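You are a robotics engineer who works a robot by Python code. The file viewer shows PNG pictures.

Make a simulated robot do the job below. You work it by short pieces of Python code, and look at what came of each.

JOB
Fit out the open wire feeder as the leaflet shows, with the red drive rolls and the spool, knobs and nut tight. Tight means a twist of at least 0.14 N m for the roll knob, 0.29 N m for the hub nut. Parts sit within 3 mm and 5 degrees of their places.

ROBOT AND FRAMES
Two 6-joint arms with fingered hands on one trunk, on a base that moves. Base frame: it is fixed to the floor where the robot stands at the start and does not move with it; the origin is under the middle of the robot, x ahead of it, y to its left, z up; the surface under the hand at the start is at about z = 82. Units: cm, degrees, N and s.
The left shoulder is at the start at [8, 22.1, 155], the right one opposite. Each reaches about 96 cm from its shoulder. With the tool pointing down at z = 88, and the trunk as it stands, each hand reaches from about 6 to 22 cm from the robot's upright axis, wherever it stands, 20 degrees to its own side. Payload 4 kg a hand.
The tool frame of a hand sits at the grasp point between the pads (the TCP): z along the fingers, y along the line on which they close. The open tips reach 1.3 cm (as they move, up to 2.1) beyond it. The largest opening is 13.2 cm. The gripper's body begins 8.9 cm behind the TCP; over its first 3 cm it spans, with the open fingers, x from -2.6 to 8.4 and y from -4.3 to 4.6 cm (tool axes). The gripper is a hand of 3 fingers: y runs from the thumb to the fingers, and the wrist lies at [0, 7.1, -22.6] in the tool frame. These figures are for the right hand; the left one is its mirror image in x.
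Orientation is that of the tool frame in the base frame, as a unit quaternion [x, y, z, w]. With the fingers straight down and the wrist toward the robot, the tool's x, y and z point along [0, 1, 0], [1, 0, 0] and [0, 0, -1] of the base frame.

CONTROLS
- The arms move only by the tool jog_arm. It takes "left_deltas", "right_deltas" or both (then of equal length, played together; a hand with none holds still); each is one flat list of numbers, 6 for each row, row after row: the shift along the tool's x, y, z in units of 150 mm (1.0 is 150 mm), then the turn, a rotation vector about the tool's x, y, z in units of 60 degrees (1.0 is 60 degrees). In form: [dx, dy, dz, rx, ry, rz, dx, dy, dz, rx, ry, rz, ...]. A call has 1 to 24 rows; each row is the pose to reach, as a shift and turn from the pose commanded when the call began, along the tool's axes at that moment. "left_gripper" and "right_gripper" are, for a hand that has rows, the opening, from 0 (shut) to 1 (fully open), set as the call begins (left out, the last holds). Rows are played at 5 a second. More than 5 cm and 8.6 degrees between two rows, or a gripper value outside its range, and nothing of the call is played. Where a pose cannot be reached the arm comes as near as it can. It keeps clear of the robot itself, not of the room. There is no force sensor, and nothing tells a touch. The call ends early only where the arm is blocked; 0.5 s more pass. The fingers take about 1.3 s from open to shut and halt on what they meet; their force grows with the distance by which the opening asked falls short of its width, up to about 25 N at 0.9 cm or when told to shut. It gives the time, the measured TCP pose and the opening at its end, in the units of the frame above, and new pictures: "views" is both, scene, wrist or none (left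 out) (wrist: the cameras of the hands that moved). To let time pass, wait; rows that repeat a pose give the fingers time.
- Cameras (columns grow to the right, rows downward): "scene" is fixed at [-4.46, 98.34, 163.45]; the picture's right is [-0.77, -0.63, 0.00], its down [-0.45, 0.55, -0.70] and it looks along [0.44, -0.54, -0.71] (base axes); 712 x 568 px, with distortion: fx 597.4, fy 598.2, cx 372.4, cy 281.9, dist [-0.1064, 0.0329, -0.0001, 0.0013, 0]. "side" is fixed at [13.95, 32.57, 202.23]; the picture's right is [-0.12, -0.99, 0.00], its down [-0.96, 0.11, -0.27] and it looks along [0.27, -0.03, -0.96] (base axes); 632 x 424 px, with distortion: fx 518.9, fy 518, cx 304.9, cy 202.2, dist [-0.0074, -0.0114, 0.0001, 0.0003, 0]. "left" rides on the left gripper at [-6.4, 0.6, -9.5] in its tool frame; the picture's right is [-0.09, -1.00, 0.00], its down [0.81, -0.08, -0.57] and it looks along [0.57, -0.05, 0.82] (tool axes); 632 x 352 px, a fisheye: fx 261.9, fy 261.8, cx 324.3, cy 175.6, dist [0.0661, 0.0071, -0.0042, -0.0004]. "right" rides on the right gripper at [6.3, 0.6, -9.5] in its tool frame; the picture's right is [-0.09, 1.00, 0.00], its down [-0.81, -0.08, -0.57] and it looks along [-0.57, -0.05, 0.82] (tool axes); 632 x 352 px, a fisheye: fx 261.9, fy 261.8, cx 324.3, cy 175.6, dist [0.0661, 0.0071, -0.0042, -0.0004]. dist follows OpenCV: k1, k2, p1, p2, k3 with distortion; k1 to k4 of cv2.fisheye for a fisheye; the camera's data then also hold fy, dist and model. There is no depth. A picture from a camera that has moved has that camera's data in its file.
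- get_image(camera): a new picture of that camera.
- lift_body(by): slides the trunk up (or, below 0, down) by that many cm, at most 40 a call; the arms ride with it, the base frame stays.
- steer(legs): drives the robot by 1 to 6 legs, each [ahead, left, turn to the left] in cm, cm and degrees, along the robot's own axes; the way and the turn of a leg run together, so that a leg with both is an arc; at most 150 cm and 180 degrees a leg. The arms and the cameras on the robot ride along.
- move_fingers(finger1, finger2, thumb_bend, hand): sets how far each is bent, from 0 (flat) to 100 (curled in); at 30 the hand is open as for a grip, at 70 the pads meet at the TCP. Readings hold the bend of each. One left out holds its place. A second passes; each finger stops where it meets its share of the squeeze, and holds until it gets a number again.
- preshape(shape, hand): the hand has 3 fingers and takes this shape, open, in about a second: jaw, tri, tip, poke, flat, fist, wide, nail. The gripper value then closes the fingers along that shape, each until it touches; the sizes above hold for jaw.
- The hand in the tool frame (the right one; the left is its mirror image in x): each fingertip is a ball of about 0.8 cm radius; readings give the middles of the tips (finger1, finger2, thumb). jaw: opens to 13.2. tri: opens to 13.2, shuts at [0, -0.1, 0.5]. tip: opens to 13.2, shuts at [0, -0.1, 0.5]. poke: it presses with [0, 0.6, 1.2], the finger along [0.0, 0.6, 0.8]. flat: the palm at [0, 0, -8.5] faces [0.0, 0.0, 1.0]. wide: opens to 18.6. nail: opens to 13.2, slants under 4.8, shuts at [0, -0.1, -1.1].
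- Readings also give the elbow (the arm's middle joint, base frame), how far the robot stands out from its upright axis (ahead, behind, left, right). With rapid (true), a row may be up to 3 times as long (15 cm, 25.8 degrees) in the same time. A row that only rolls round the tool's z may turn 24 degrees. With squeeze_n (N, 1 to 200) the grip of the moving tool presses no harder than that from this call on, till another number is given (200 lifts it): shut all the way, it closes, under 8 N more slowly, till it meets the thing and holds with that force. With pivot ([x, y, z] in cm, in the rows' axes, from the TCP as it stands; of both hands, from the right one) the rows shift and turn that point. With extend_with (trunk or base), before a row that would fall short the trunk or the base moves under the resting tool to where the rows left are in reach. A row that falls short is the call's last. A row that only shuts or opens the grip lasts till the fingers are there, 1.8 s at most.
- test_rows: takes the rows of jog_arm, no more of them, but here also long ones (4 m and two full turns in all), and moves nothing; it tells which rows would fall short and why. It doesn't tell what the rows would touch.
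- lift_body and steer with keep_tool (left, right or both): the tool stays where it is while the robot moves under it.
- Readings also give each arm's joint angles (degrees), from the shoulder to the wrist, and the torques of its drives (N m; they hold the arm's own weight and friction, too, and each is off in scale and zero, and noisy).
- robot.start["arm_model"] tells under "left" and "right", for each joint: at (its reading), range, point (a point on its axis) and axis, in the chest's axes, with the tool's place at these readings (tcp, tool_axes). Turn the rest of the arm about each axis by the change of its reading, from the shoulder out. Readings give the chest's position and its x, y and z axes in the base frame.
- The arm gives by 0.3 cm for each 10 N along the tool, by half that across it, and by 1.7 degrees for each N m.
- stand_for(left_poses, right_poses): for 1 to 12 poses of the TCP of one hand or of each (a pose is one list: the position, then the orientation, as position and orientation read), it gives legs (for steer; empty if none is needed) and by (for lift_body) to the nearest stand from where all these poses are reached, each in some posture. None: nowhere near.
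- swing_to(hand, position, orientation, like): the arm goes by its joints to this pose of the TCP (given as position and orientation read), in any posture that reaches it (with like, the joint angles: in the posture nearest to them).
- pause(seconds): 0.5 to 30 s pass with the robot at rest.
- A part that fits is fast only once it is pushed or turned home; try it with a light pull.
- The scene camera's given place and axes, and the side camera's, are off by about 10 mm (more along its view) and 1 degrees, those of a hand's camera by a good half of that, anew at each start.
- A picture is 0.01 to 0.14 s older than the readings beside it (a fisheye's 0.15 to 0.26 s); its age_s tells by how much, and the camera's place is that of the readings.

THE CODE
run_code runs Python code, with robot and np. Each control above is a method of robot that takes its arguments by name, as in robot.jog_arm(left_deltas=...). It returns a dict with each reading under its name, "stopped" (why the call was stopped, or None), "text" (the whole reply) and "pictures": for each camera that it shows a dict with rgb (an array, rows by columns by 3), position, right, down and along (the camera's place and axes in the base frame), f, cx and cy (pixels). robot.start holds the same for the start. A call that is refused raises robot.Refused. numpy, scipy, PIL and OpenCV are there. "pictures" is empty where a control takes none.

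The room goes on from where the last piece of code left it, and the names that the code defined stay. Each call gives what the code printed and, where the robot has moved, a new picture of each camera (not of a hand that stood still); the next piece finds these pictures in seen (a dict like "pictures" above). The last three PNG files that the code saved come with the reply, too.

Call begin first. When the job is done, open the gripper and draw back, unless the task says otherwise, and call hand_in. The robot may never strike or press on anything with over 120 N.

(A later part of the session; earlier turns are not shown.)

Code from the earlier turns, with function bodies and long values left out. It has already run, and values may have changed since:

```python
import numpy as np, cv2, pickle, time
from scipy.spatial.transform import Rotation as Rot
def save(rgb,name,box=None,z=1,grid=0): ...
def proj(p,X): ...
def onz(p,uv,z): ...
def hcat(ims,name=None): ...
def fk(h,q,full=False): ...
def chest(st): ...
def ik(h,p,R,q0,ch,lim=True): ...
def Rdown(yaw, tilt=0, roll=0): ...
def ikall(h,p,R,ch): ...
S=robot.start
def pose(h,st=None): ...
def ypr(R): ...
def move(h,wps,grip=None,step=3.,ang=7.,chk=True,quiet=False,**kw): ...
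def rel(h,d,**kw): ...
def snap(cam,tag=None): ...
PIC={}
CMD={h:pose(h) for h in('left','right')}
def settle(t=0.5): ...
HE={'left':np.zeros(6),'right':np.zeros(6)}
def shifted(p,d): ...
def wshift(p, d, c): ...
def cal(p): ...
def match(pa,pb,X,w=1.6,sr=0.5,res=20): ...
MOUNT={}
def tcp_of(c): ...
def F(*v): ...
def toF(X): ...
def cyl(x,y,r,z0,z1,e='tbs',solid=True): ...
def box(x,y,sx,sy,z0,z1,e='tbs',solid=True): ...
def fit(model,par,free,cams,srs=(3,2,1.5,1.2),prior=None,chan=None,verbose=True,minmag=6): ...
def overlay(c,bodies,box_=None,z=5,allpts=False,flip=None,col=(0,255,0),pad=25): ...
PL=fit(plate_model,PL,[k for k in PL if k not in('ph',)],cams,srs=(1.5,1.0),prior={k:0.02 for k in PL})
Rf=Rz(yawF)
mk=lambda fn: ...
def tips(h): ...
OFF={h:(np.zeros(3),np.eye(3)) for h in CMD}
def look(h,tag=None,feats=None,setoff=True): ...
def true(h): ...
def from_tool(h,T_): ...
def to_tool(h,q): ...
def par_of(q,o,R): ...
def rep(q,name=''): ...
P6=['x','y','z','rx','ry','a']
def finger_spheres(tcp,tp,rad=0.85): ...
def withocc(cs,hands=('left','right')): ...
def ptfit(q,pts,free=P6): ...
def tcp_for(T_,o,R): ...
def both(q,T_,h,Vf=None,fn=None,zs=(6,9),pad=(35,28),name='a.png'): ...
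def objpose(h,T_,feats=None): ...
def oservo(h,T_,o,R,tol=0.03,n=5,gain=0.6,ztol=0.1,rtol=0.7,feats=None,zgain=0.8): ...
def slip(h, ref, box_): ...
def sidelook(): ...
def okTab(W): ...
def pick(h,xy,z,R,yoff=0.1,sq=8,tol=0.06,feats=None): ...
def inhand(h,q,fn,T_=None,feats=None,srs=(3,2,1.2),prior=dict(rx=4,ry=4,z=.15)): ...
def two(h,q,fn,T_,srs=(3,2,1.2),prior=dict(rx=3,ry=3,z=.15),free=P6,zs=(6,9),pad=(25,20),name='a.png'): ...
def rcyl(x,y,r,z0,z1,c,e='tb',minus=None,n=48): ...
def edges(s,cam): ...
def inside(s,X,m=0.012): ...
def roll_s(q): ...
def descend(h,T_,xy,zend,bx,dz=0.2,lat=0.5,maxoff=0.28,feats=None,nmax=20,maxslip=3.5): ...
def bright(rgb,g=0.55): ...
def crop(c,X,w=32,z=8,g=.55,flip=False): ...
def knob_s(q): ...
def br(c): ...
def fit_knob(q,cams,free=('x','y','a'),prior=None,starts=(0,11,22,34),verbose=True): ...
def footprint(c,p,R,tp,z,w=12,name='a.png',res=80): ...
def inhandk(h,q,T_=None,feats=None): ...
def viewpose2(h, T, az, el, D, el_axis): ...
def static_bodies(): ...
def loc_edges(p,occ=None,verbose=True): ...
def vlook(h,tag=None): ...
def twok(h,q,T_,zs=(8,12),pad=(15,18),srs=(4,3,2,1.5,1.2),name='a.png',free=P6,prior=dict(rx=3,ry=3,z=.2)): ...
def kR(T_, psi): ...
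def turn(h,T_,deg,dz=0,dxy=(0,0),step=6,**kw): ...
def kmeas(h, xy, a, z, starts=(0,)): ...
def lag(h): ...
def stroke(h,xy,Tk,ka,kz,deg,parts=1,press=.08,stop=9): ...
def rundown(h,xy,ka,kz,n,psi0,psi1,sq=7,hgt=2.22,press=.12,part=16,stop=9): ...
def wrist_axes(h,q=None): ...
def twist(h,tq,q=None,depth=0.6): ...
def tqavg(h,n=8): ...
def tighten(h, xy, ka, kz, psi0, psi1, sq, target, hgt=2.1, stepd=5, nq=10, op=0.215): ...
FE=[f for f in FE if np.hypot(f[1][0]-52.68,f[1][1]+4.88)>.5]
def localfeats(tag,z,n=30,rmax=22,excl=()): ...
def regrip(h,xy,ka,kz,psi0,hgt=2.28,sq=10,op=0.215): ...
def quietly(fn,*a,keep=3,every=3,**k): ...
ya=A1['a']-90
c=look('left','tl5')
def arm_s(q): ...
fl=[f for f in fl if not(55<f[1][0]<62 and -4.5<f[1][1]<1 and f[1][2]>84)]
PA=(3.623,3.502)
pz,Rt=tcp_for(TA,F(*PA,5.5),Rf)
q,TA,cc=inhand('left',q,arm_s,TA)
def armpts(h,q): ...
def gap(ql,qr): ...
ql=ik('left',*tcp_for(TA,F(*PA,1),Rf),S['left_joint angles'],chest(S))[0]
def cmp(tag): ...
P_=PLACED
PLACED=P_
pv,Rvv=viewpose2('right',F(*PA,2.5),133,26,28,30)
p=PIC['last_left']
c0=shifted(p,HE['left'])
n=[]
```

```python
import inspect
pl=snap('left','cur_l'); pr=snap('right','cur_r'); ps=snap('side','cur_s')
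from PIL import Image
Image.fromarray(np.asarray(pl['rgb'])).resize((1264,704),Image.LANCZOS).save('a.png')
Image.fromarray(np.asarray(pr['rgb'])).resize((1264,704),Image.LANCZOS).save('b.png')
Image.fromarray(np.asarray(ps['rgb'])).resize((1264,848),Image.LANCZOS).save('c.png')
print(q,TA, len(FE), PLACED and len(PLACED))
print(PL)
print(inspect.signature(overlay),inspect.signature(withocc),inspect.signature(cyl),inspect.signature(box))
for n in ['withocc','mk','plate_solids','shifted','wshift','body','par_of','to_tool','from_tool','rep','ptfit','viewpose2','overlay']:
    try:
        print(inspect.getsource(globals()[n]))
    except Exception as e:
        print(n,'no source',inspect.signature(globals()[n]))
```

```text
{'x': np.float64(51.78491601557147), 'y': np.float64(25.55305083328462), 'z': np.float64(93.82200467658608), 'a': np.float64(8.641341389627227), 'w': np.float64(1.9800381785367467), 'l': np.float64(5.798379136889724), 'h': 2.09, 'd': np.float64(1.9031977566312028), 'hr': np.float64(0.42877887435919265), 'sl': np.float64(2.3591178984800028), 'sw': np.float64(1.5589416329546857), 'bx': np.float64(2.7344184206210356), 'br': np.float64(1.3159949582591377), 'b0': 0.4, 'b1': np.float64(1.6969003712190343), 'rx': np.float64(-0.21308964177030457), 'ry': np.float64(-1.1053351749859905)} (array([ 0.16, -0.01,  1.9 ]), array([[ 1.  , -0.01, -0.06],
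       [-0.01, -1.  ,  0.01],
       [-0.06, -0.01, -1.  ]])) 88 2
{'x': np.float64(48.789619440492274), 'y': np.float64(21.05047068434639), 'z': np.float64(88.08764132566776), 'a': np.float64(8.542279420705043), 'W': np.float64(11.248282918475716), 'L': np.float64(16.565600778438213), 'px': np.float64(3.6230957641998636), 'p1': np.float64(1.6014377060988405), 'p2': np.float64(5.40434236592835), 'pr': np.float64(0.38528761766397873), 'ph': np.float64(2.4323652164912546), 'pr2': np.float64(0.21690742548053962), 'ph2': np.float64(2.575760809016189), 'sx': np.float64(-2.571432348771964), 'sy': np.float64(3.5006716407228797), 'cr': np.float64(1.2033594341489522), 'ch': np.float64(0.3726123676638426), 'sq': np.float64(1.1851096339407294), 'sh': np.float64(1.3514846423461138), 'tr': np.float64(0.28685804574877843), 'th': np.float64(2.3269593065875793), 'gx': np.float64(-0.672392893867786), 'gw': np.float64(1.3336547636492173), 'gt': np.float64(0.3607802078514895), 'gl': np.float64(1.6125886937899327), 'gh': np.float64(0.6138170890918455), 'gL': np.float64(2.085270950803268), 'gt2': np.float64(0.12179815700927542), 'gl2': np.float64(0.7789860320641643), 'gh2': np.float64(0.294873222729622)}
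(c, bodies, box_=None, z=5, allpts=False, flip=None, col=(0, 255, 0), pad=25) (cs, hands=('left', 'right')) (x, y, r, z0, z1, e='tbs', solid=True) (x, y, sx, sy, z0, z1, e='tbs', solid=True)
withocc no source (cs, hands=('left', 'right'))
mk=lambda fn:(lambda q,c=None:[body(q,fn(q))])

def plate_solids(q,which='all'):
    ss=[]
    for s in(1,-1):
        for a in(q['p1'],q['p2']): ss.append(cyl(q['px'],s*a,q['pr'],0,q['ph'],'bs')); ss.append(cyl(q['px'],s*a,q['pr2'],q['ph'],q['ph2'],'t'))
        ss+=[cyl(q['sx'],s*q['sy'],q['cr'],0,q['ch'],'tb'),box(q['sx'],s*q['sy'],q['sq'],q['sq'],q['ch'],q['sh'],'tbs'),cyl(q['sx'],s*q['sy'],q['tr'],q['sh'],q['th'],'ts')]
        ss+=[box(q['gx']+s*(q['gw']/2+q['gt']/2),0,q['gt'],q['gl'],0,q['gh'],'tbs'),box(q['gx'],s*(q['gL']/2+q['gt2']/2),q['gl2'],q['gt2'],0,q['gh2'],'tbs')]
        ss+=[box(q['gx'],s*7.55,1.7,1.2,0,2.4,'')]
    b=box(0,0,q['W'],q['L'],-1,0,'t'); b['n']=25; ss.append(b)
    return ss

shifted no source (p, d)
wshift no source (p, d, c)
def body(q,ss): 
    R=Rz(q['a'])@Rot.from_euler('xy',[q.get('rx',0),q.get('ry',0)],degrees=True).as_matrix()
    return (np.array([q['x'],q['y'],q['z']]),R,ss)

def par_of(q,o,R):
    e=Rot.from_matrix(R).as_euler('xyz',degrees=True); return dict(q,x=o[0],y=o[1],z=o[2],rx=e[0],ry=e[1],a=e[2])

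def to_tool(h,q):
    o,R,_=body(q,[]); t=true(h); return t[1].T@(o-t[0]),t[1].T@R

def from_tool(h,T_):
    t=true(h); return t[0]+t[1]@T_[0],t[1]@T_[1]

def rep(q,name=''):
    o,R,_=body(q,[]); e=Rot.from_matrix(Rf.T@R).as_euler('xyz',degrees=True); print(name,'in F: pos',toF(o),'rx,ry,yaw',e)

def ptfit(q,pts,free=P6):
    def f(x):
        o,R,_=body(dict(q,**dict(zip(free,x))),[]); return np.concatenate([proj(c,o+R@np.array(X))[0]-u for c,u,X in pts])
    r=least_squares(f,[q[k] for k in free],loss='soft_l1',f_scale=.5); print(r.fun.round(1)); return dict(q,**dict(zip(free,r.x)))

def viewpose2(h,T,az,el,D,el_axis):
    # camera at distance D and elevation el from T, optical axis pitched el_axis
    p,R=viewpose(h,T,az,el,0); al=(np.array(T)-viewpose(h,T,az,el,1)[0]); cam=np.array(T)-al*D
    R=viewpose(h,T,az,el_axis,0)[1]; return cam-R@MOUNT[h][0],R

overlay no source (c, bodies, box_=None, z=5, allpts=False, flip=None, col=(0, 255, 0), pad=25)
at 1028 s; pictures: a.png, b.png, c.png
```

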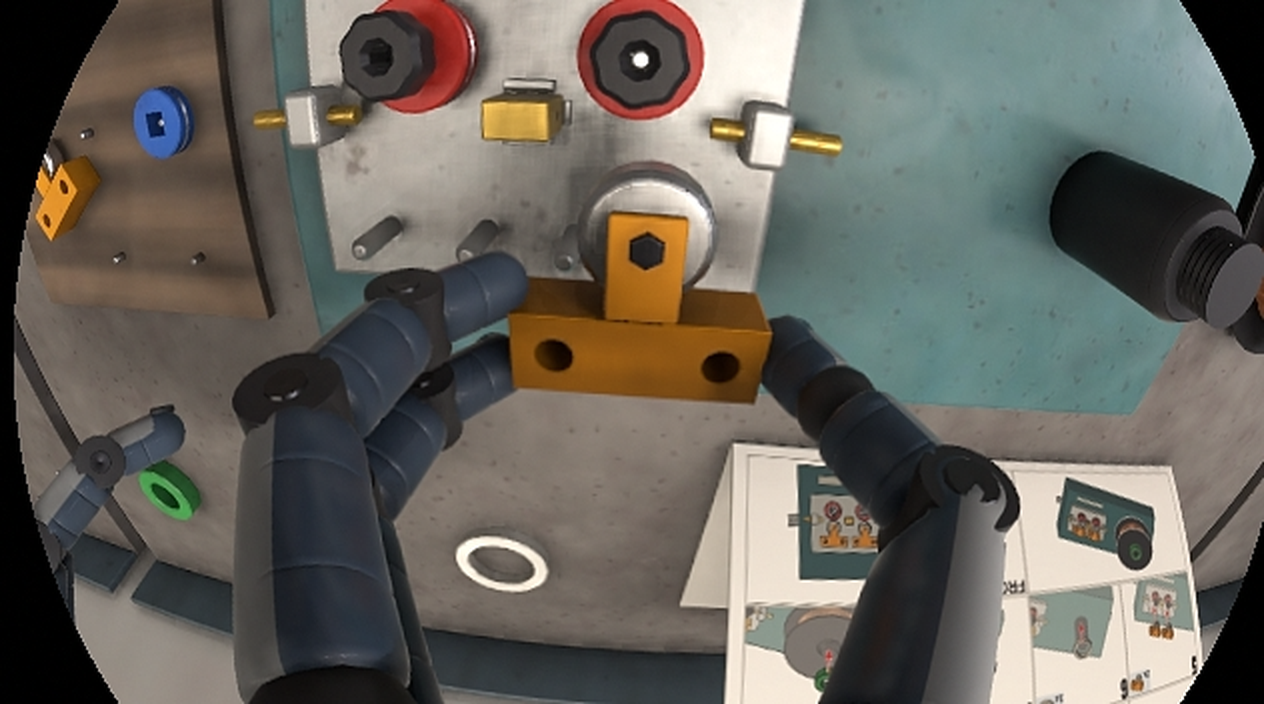

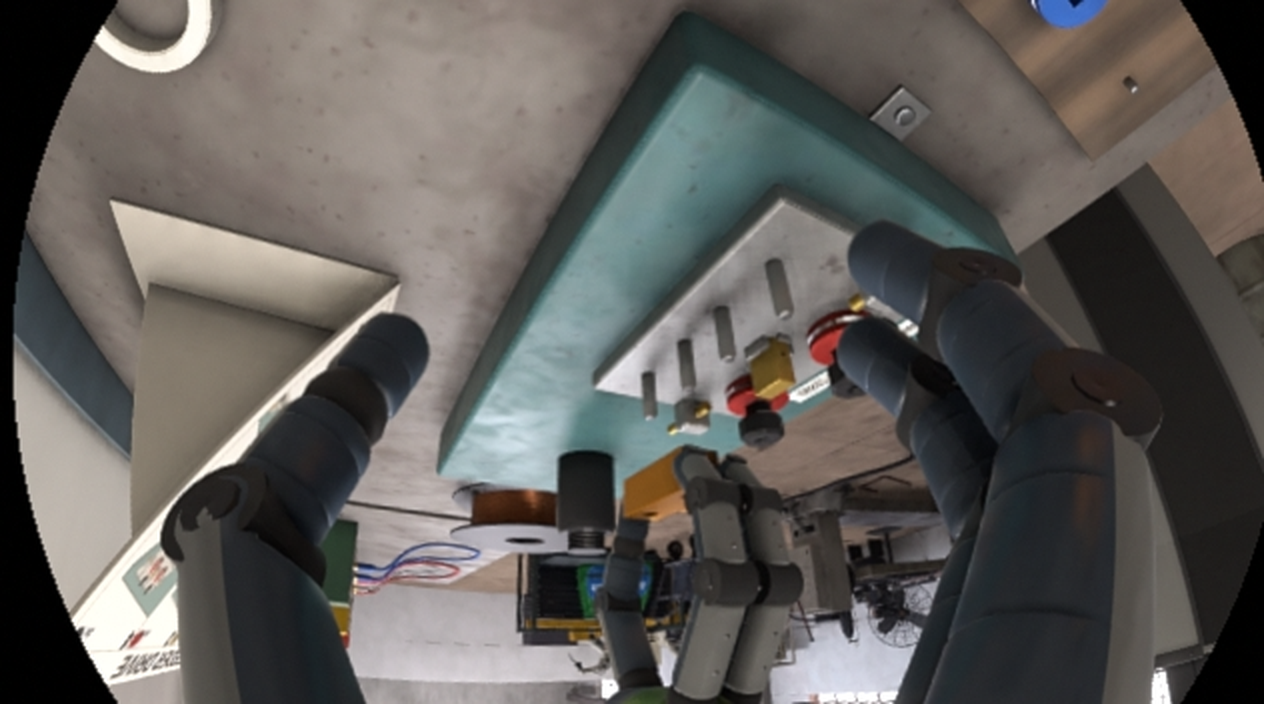

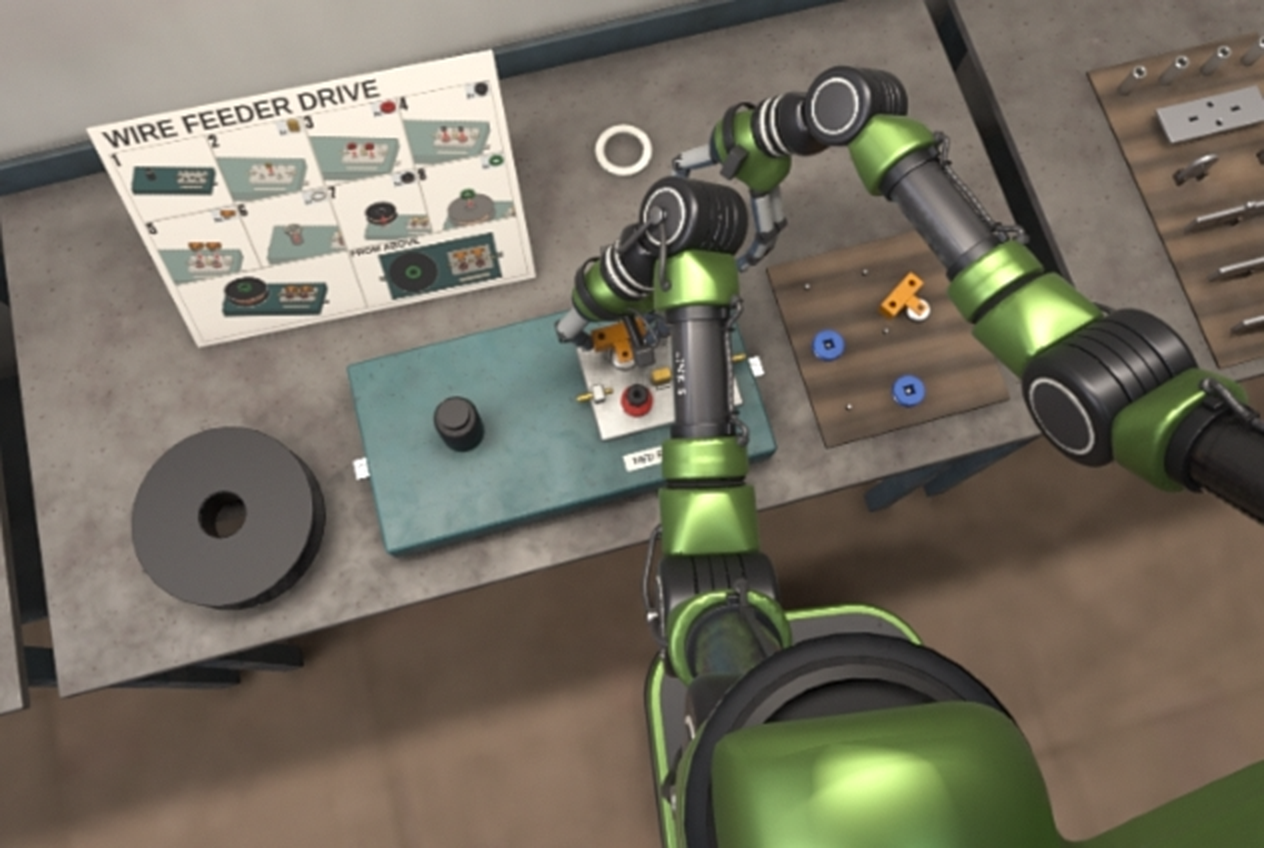

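```python
print([(toF(b[0]),len(b[2])) for b in PLACED])
def vtwo(h,q,fn,T_,srs=(3,2,1.2),prior=dict(rx=3,ry=3,z=.15),free=P6,zs=(4,8),pad=(25,25),name='a.png',stat=True):
    o='right' if h=='left' else 'left'
    c1=vlook(h); c2=vlook(o); cc=withocc([c1,c2]); 
    for k in (h,o):
        t=true(k); OFF[k]=(t[0]-CMD[k][0],t[1]@CMD[k][1].T); print(k,'true',t[0],ypr(t[1]),'off',OFF[k][0])
    q=par_of(q,*from_tool(h,T_)); rep(q,'before')
    q=fit(mk(fn),q,free,cc,srs=srs,prior=prior); rep(q,'after '); T2=to_tool(h,q); print('  in tool',T2[0],'axis',T2[1][:,2].round(3))
    return q,T2,cc
q2,T2,cc=vtwo('left',q,arm_s,TA)
def ovs(c,bodies,box_,z,name):
    im=overlay(c,bodies,box_=box_,z=z,flip=True); save(im,name) if False else hcat([im],name)
ovs(cc[0],mk(arm_s)(q2)+static_bodies(),(150,0,430,220),4,'a.png')
ovs(cc[1],mk(arm_s)(q2)+static_bodies(),(280,90,440,280),6,'b.png')
```

```text
[(array([-2.56,  3.52,  1.64]), 4), (array([-2.56, -3.48,  1.66]), 4)]
fit n 460 med 0.24 d0=0.064(0.007) d1=-0.100(0.009) d2=-0.051(0.014) d3=-0.117(0.084) d4=0.033(0.069) d5=0.017(0.032)
fit n 512 med 0.22 d0=-0.096(0.024) d1=0.006(0.018) d2=-0.097(0.032) d3=-0.009(0.052) d4=0.505(0.091) d5=-0.008(0.048)
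left true [51.76 25.63 95.76] [-81.97  -0.93  -2.52] off [-0.06  0.58  0.28]
right true [62.79 13.82 96.36] [-137.32   -0.5   -25.26] off [-0.01 -0.37 -0.6 ]
before in F: pos [3.69 4.07 5.76] rx,ry,yaw [-0.51 -1.08  0.1 ]
fit n 231 med 0.26 x=51.839(0.011) y=25.610(0.008) z=93.852(0.009) rx=-0.778(0.214) ry=-1.044(0.271) a=8.691(0.134)
after  in F: pos [3.69 4.06 5.76] rx,ry,yaw [-0.78 -1.04  0.15]
  in tool [0.16 0.   1.9 ] axis [-0.06  0.   -1.  ]
at 1028 s; pictures: a.png, b.png
```

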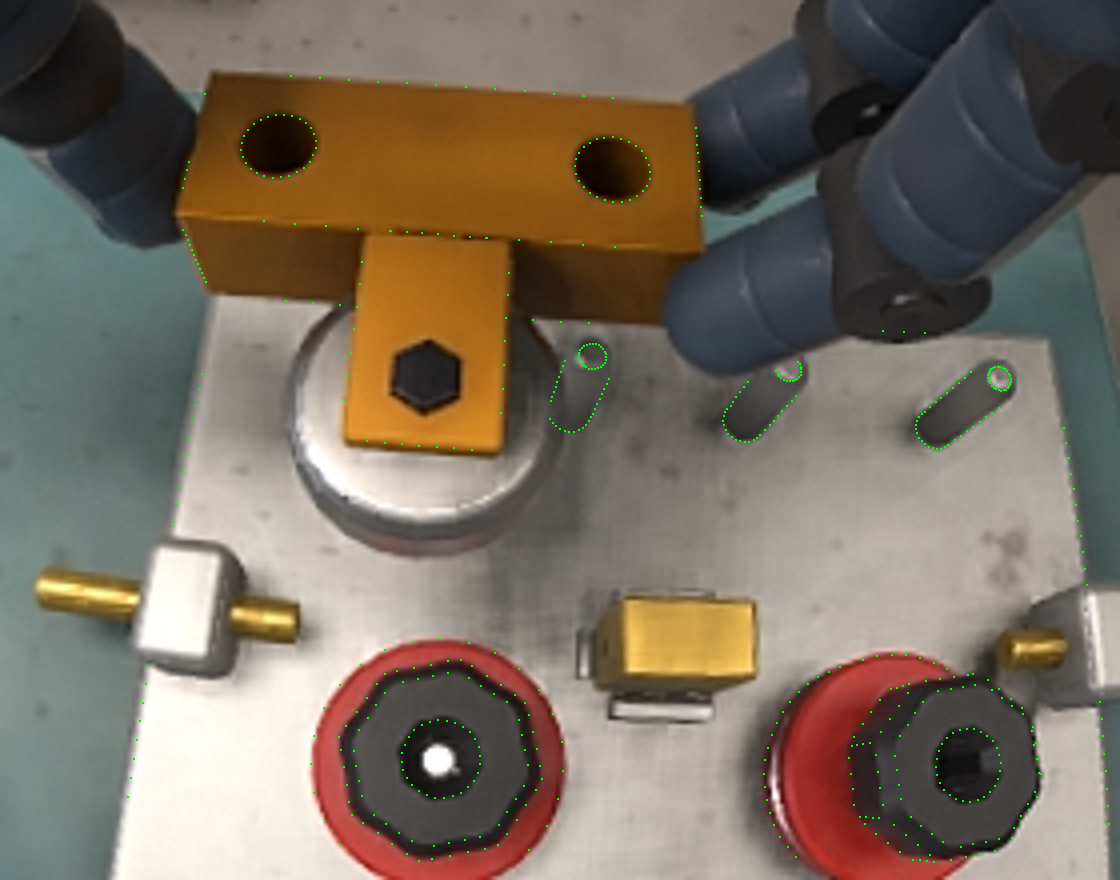

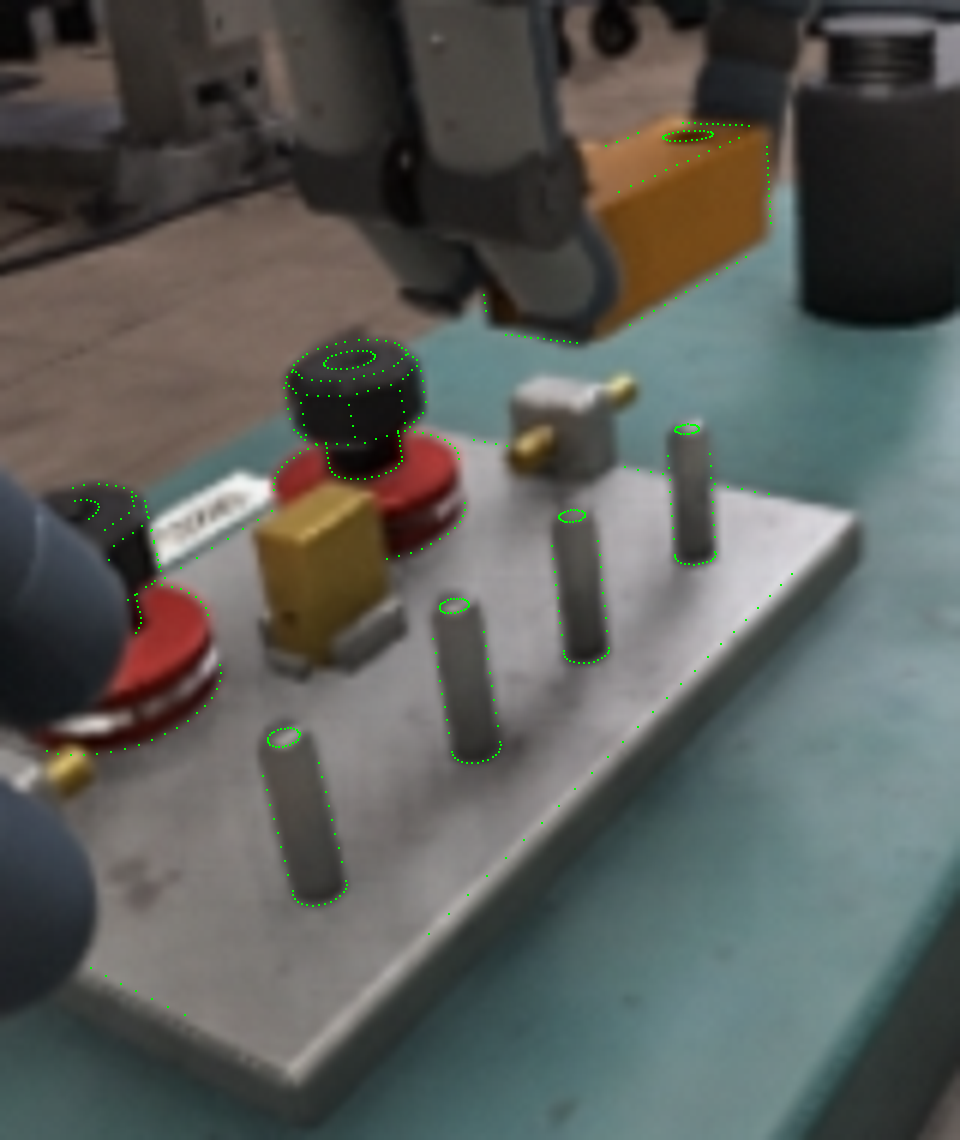

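```python
_objpose0=objpose
def objpose(h,T_,feats=None):
    if not (isinstance(feats,str) and feats=='edges'): return _objpose0(h,T_,feats)
    pc=snap(h,'last_'+h); pc['cmd']=CMD[h]
    O=np.vstack([finger_spheres(pose(k),S[k+'_fingertips'],.95) for k in CMD]+[OCCX(h)])
    c=loc_edges(pc,O,verbose=False); t=tcp_of(c)
    OFF[h]=(t[0]-CMD[h][0],t[1]@CMD[h][1].T)
    return t[0]+t[1]@T_[0],t[1]@T_[1],c
print(finger_spheres(pose('left'),S['left_fingertips'],.95).shape)
HELD={}
def OCCX(h):
    out=np.zeros((0,4))
    for k,T_ in HELD.items():
        p,R=pose(k); o=p+R@T_[0]; Ro=R@T_[1]
        pts=[(0,y,1.05,1.4) for y in(-2,-1,0,1,2)]+[(-2.73,0,1.05,1.6),(-1.4,0,1.3,1.1)]
        out=np.vstack([out]+[np.r_[o+Ro@np.array(a[:3]),a[3]][None] for a in pts])
    return out
TA=T2; q=q2; HELD['left']=TA
oservo('left',TA,F(PA[0],PA[1],3.6),Rf,tol=0.1,n=2,ztol=.3,gain=.85,feats='edges')
oservo('left',TA,F(PA[0],PA[1],2.95),Rf,tol=0.04,n=4,ztol=.1,feats='edges')
q2,T2,cc=vtwo('left',q,arm_s,TA)
ovs(cc[0],mk(arm_s)(q2)+static_bodies(),(150,0,430,220),4,'a.png')
ovs(cc[1],mk(arm_s)(q2)+static_bodies(),(280,120,420,270),7,'b.png')
```

```text
(72, 4)
  os 0 err(F) [-0.07 -0.56 -2.15] [ 0.83  0.96 -0.15]
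  os 1 err(F) [ 0.04  0.06 -0.49] [ 0.12  0.3  -0.14]
  os 2 err(F) [ 0.01  0.06 -0.05] [ 0.1   0.22 -0.15]
  os 0 err(F) [ 0.01  0.06 -0.7 ] [ 0.11  0.2  -0.16]
  os 1 err(F) [-0.02  0.07 -0.15] [-0.04  0.32 -0.12]
  os 2 err(F) [ 0.14 -0.12 -0.05] [ 0.54  1.98 -0.21]
  os 3 err(F) [-0.05 -0.    0.02] [-0.28 -1.37 -0.04]
  os 4 err(F) [-0.04  0.07  0.02] [-0.2  -0.66 -0.05]
fit n 373 med 0.28 d0=-0.002(0.005) d1=0.043(0.005) d2=-0.070(0.012) d3=-0.036(0.071) d4=0.173(0.082) d5=-0.069(0.032)
fit n 374 med 0.26 d0=-0.108(0.027) d1=0.015(0.021) d2=-0.132(0.041) d3=0.069(0.093) d4=0.596(0.114) d5=-0.011(0.056)
left true [51.88 24.99 92.91] [-82.06   0.    -4.23] off [-0.07  0.36  0.25]
right true [62.79 13.82 96.32] [-137.32   -0.52  -25.38] off [-0.01 -0.37 -0.63]
before in F: pos [3.67 3.43 2.92] rx,ry,yaw [0.17 0.65 0.05]
fit n 231 med 0.18 x=51.880(0.013) y=24.983(0.008) z=91.014(0.008) rx=0.180(0.200) ry=1.321(0.341) a=8.617(0.117)
after  in F: pos [3.64 3.43 2.93] rx,ry,yaw [0.18 1.32 0.07]
  in tool [0.14 0.01 1.9 ] axis [-0.05  0.   -1.  ]
at 1037 s; pictures: scene, left, side, a.png, b.png
```

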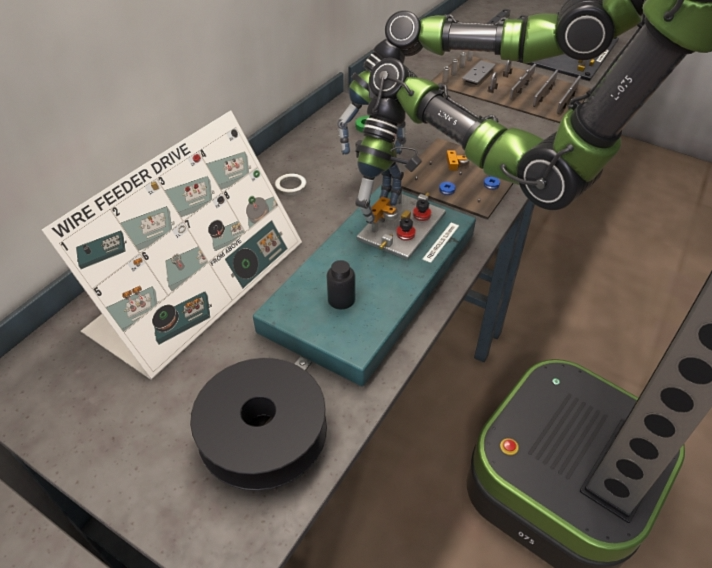

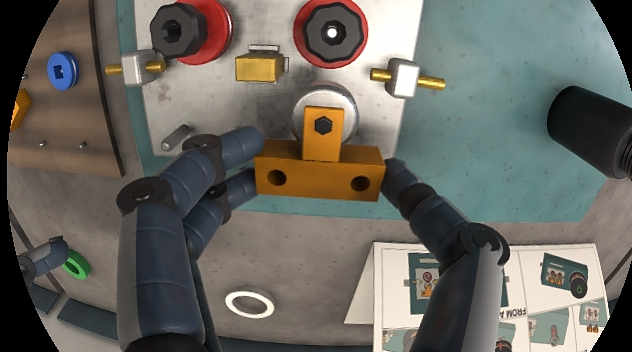

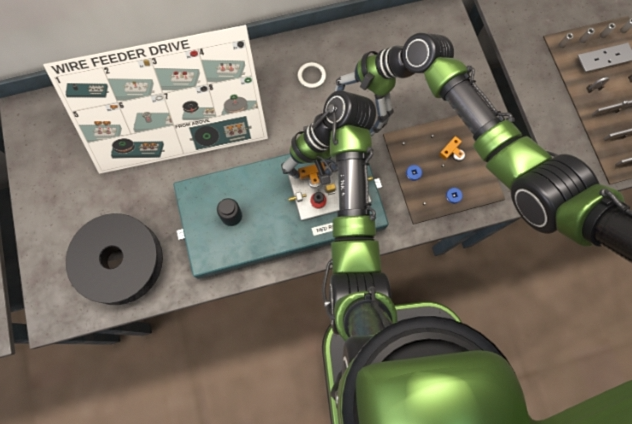

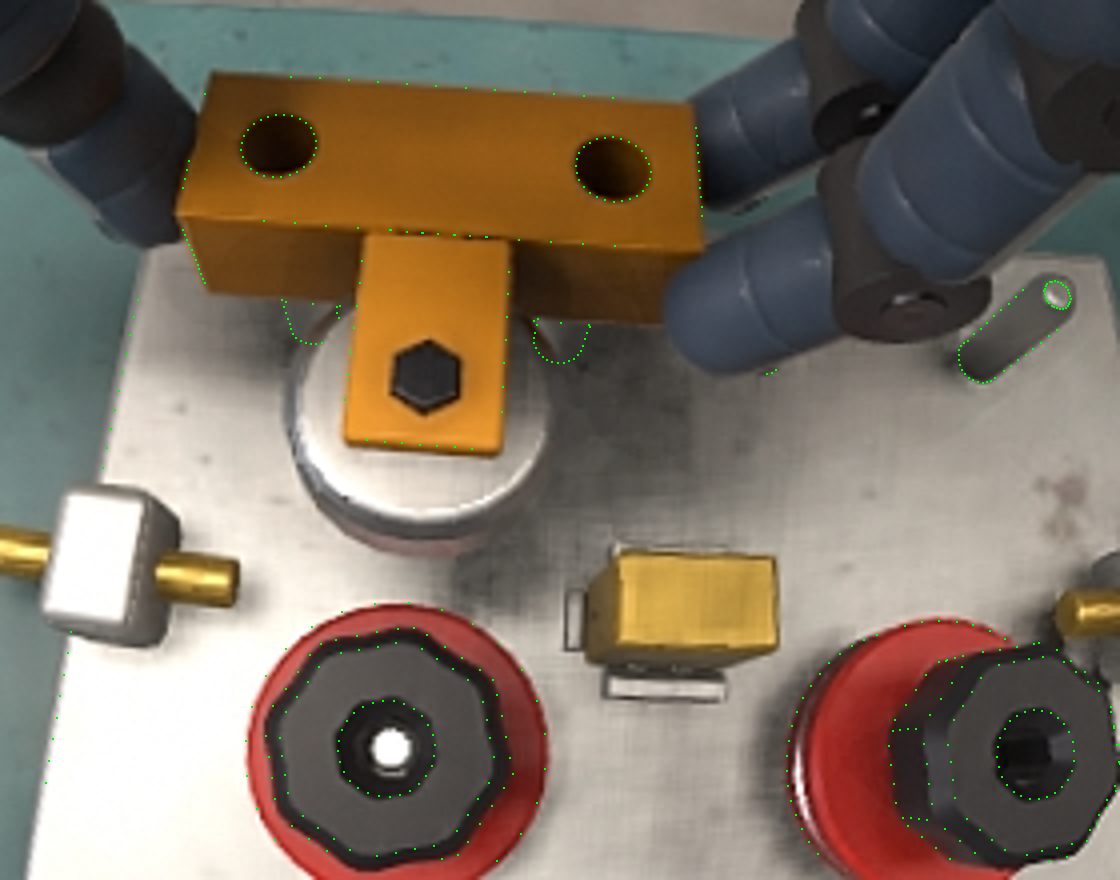

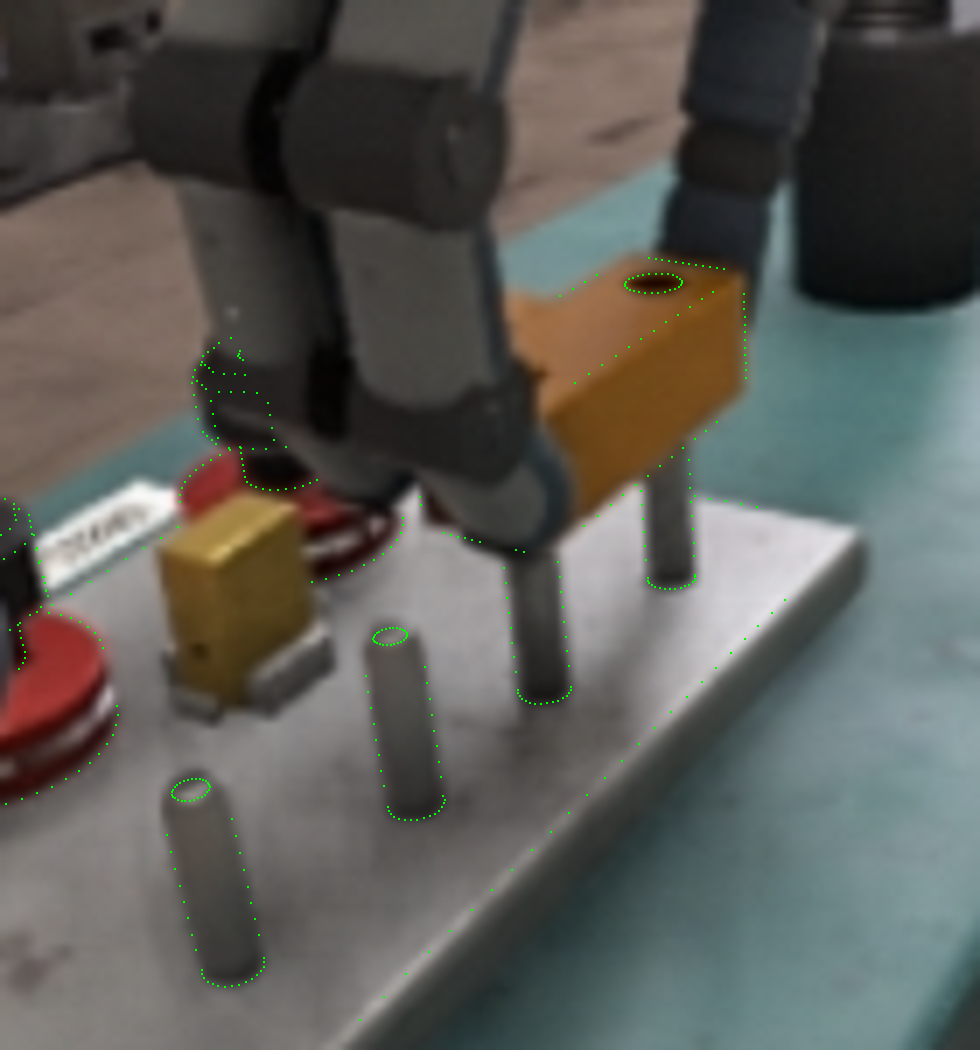

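```python
def arm_s(q):
    hs=[cyl(0,s*q['d'],q['hr'],0,q['h'],'t',False) for s in(1,-1)]
    b=box(0,0,q['w'],q['l'],0,q['h']); b['n']=16
    hs_=q['h']-q.get('ds',0)
    return [b]+hs+[box(-(q['w']/2+q['sl']/2),0,q['sl'],q['sw'],hs_-.4,hs_,'t'),cyl(-q['bx'],0,q['br'],q['b0'],q['b1'],'')]
q3=dict(q2,ds=0.05)
q3=fit(mk(arm_s),q3,P6+['ds','sl','sw','h'],cc,srs=(2,1.5,1.2),prior=dict(rx=3,ry=3,z=.15,ds=.1,h=.05)); rep(q3)
print(to_tool('left',q3))
ovs(cc[0],mk(arm_s)(q3),(240,80,400,210),8,'a.png')
ovs(cc[1],mk(arm_s)(q3),(300,170,380,240),14,'b.png')
```

```text
fit n 271 med 0.15 x=51.875(0.010) y=24.993(0.006) z=91.087(0.014) rx=0.506(0.182) ry=1.947(0.334) a=8.703(0.115) ds=0.128(0.022) sl=2.353(0.012) sw=1.586(0.013) h=1.999(0.016)
 in F: pos [3.64 3.44 3.  ] rx,ry,yaw [0.51 1.95 0.16]
(array([ 0.13, -0.  ,  1.82]), array([[ 1.  , -0.01, -0.04],
       [-0.01, -1.  ,  0.01],
       [-0.04, -0.01, -1.  ]]))
at 1037 s; pictures: a.png, b.png
```

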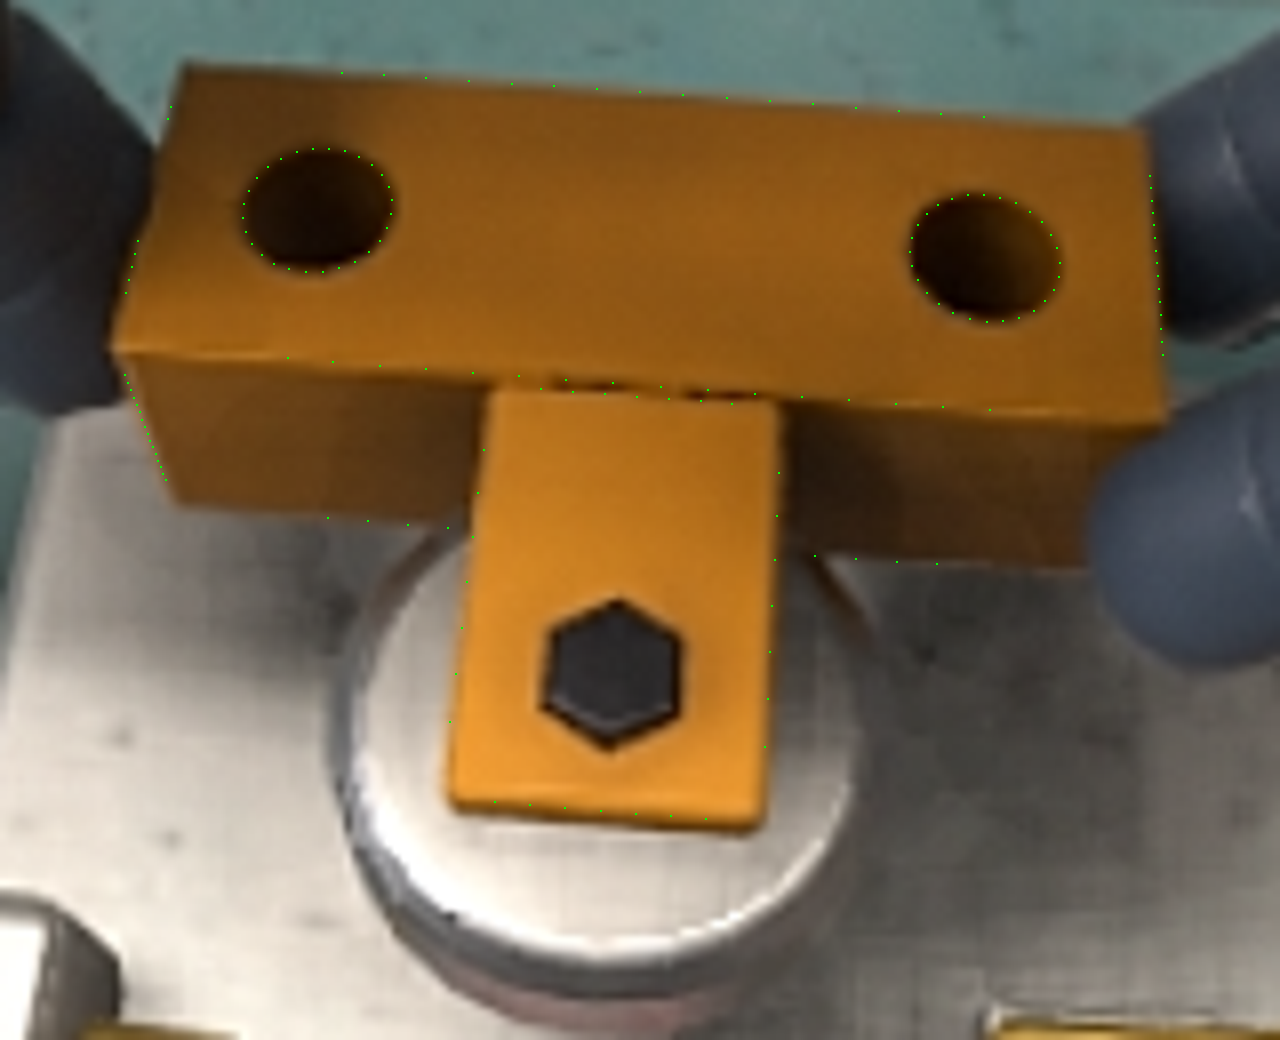

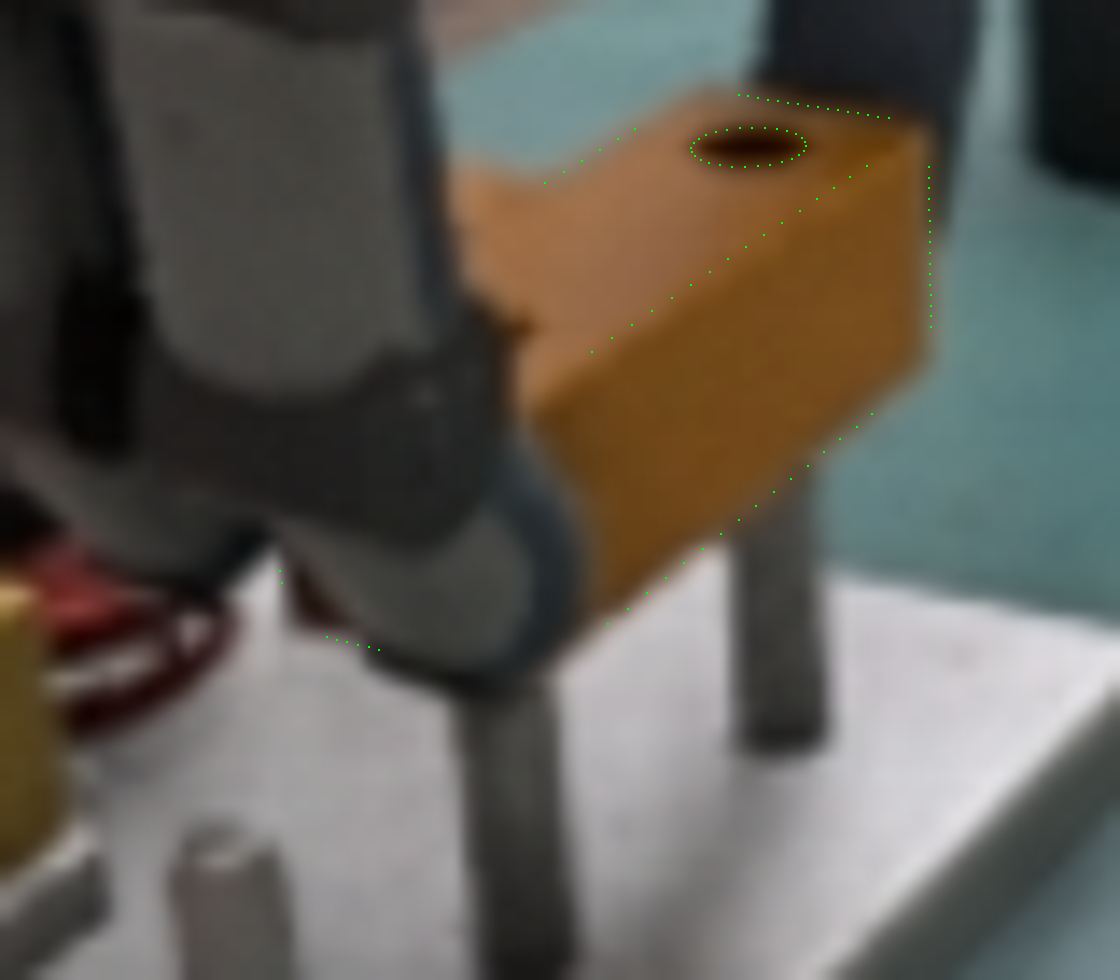

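```python
q=q3; TA=to_tool('left',q3); HELD['left']=TA
def loc_edges(p,occ=None,verbose=True):
    c0=shifted({k:v for k,v in p.items() if k!='fit'},HE[p['cam']]); o=p['tcp'][0]; SBs=static_bodies()
    if occ is not None: c0['occ']=occ
    ks=['d%d'%i for i in range(6)]
    def model(q,c=None):
        d=np.array([q[k] for k in ks]); Q=Rot.from_rotvec(np.radians(d[3:])).as_matrix()
        return [(o+Q.T@(a-o-d[:3]),Q.T@R,ss) for a,R,ss in SBs]
    q=fit(model,{k:0. for k in ks},ks,[c0],srs=(4,3,2,1.5,1.2),prior=dict(zip(ks,[.03,.03,.03,.03,.03,.03])),verbose=verbose)
    c=wshift(c0,np.array([q[k] for k in ks]),o); c.pop('occ',None); p['fit']=c; return c
oservo('left',TA,F(PA[0],PA[1],2.9),Rf,tol=0.04,n=1,ztol=.1,feats='edges')
oservo('left',TA,F(PA[0],PA[1],2.85),Rf,tol=0.04,n=3,ztol=.1,feats='edges',rtol=3)
descend('left',TA,PA,1.9,(260,150,380,200),dz=0.2,feats='edges')
q2,T2,cc=vtwo('left',q,arm_s,TA)
ovs(cc[0],mk(arm_s)(q2)+static_bodies(),(150,0,430,220),4,'a.png')
ovs(cc[1],mk(arm_s)(q2)+static_bodies(),(280,120,420,270),7,'b.png')
```

```text
os 0 err(F) [-0.01  0.06 -0.1 ] [-0.54 -1.97 -0.16]
  os 1 err(F) [ 0.05  0.03 -0.02] [ 0.06 -0.27  0.2 ]
  os 0 err(F) [ 0.05  0.03 -0.06] [ 0.05 -0.27  0.2 ]
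  os 1 err(F) [ 0.04  0.04 -0.07] [ 0.06 -0.28  0.22]
  os 2 err(F) [0.01 0.04 0.06] [ 0.07 -0.22  0.22]
  os 3 err(F) [-0.02  0.04 -0.03] [ 0.02 -0.2   0.22]
 z [-0.09 -0.01  2.66] give -0.03 slip (0.0, 0.0, 1.0) tq 12.64 8.19
 z [0.02 0.09 2.44] give -0.04 slip (-0.25, 0.0, 0.99) tq 11.74 7.67
 z [-0.03  0.05  2.33] give 0.04 slip (0.0, 0.0, 0.99) tq 12.05 8.15
 z [-0.05 -0.01  2.09] give 0.00 slip (0.0, 0.0, 0.99) tq 11.86 7.19
 z [-0.03 -0.01  1.88] give -0.00 slip (0.0, 0.0, 0.99) tq 12.01 7.38
reached
fit n 348 med 0.31 d0=-0.021(0.004) d1=-0.044(0.004) d2=0.088(0.009) d3=0.011(0.039) d4=0.123(0.074) d5=-0.002(0.026)
fit n 344 med 0.27 d0=-0.071(0.026) d1=0.006(0.020) d2=-0.092(0.035) d3=0.005(0.038) d4=0.552(0.106) d5=0.009(0.039)
left true [51.78 25.05 91.8 ] [-82.46  -0.58  -2.52] off [-0.23  0.34  0.29]
right true [62.81 13.82 96.36] [-137.29   -0.53  -25.3 ] off [ 0.02 -0.37 -0.59]
before in F: pos [3.6  3.5  1.89] rx,ry,yaw [-0.1   0.25 -0.24]
fit n 268 med 0.15 x=51.855(0.010) y=25.048(0.006) z=89.974(0.006) rx=0.077(0.177) ry=-0.375(0.276) a=8.479(0.111)
after  in F: pos [3.62 3.5  1.89] rx,ry,yaw [ 0.08 -0.38 -0.06]
  in tool [ 0.16 -0.01  1.82] axis [-0.05  0.01 -1.  ]
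at 1046 s; pictures: scene, left, side, a.png, b.png
```

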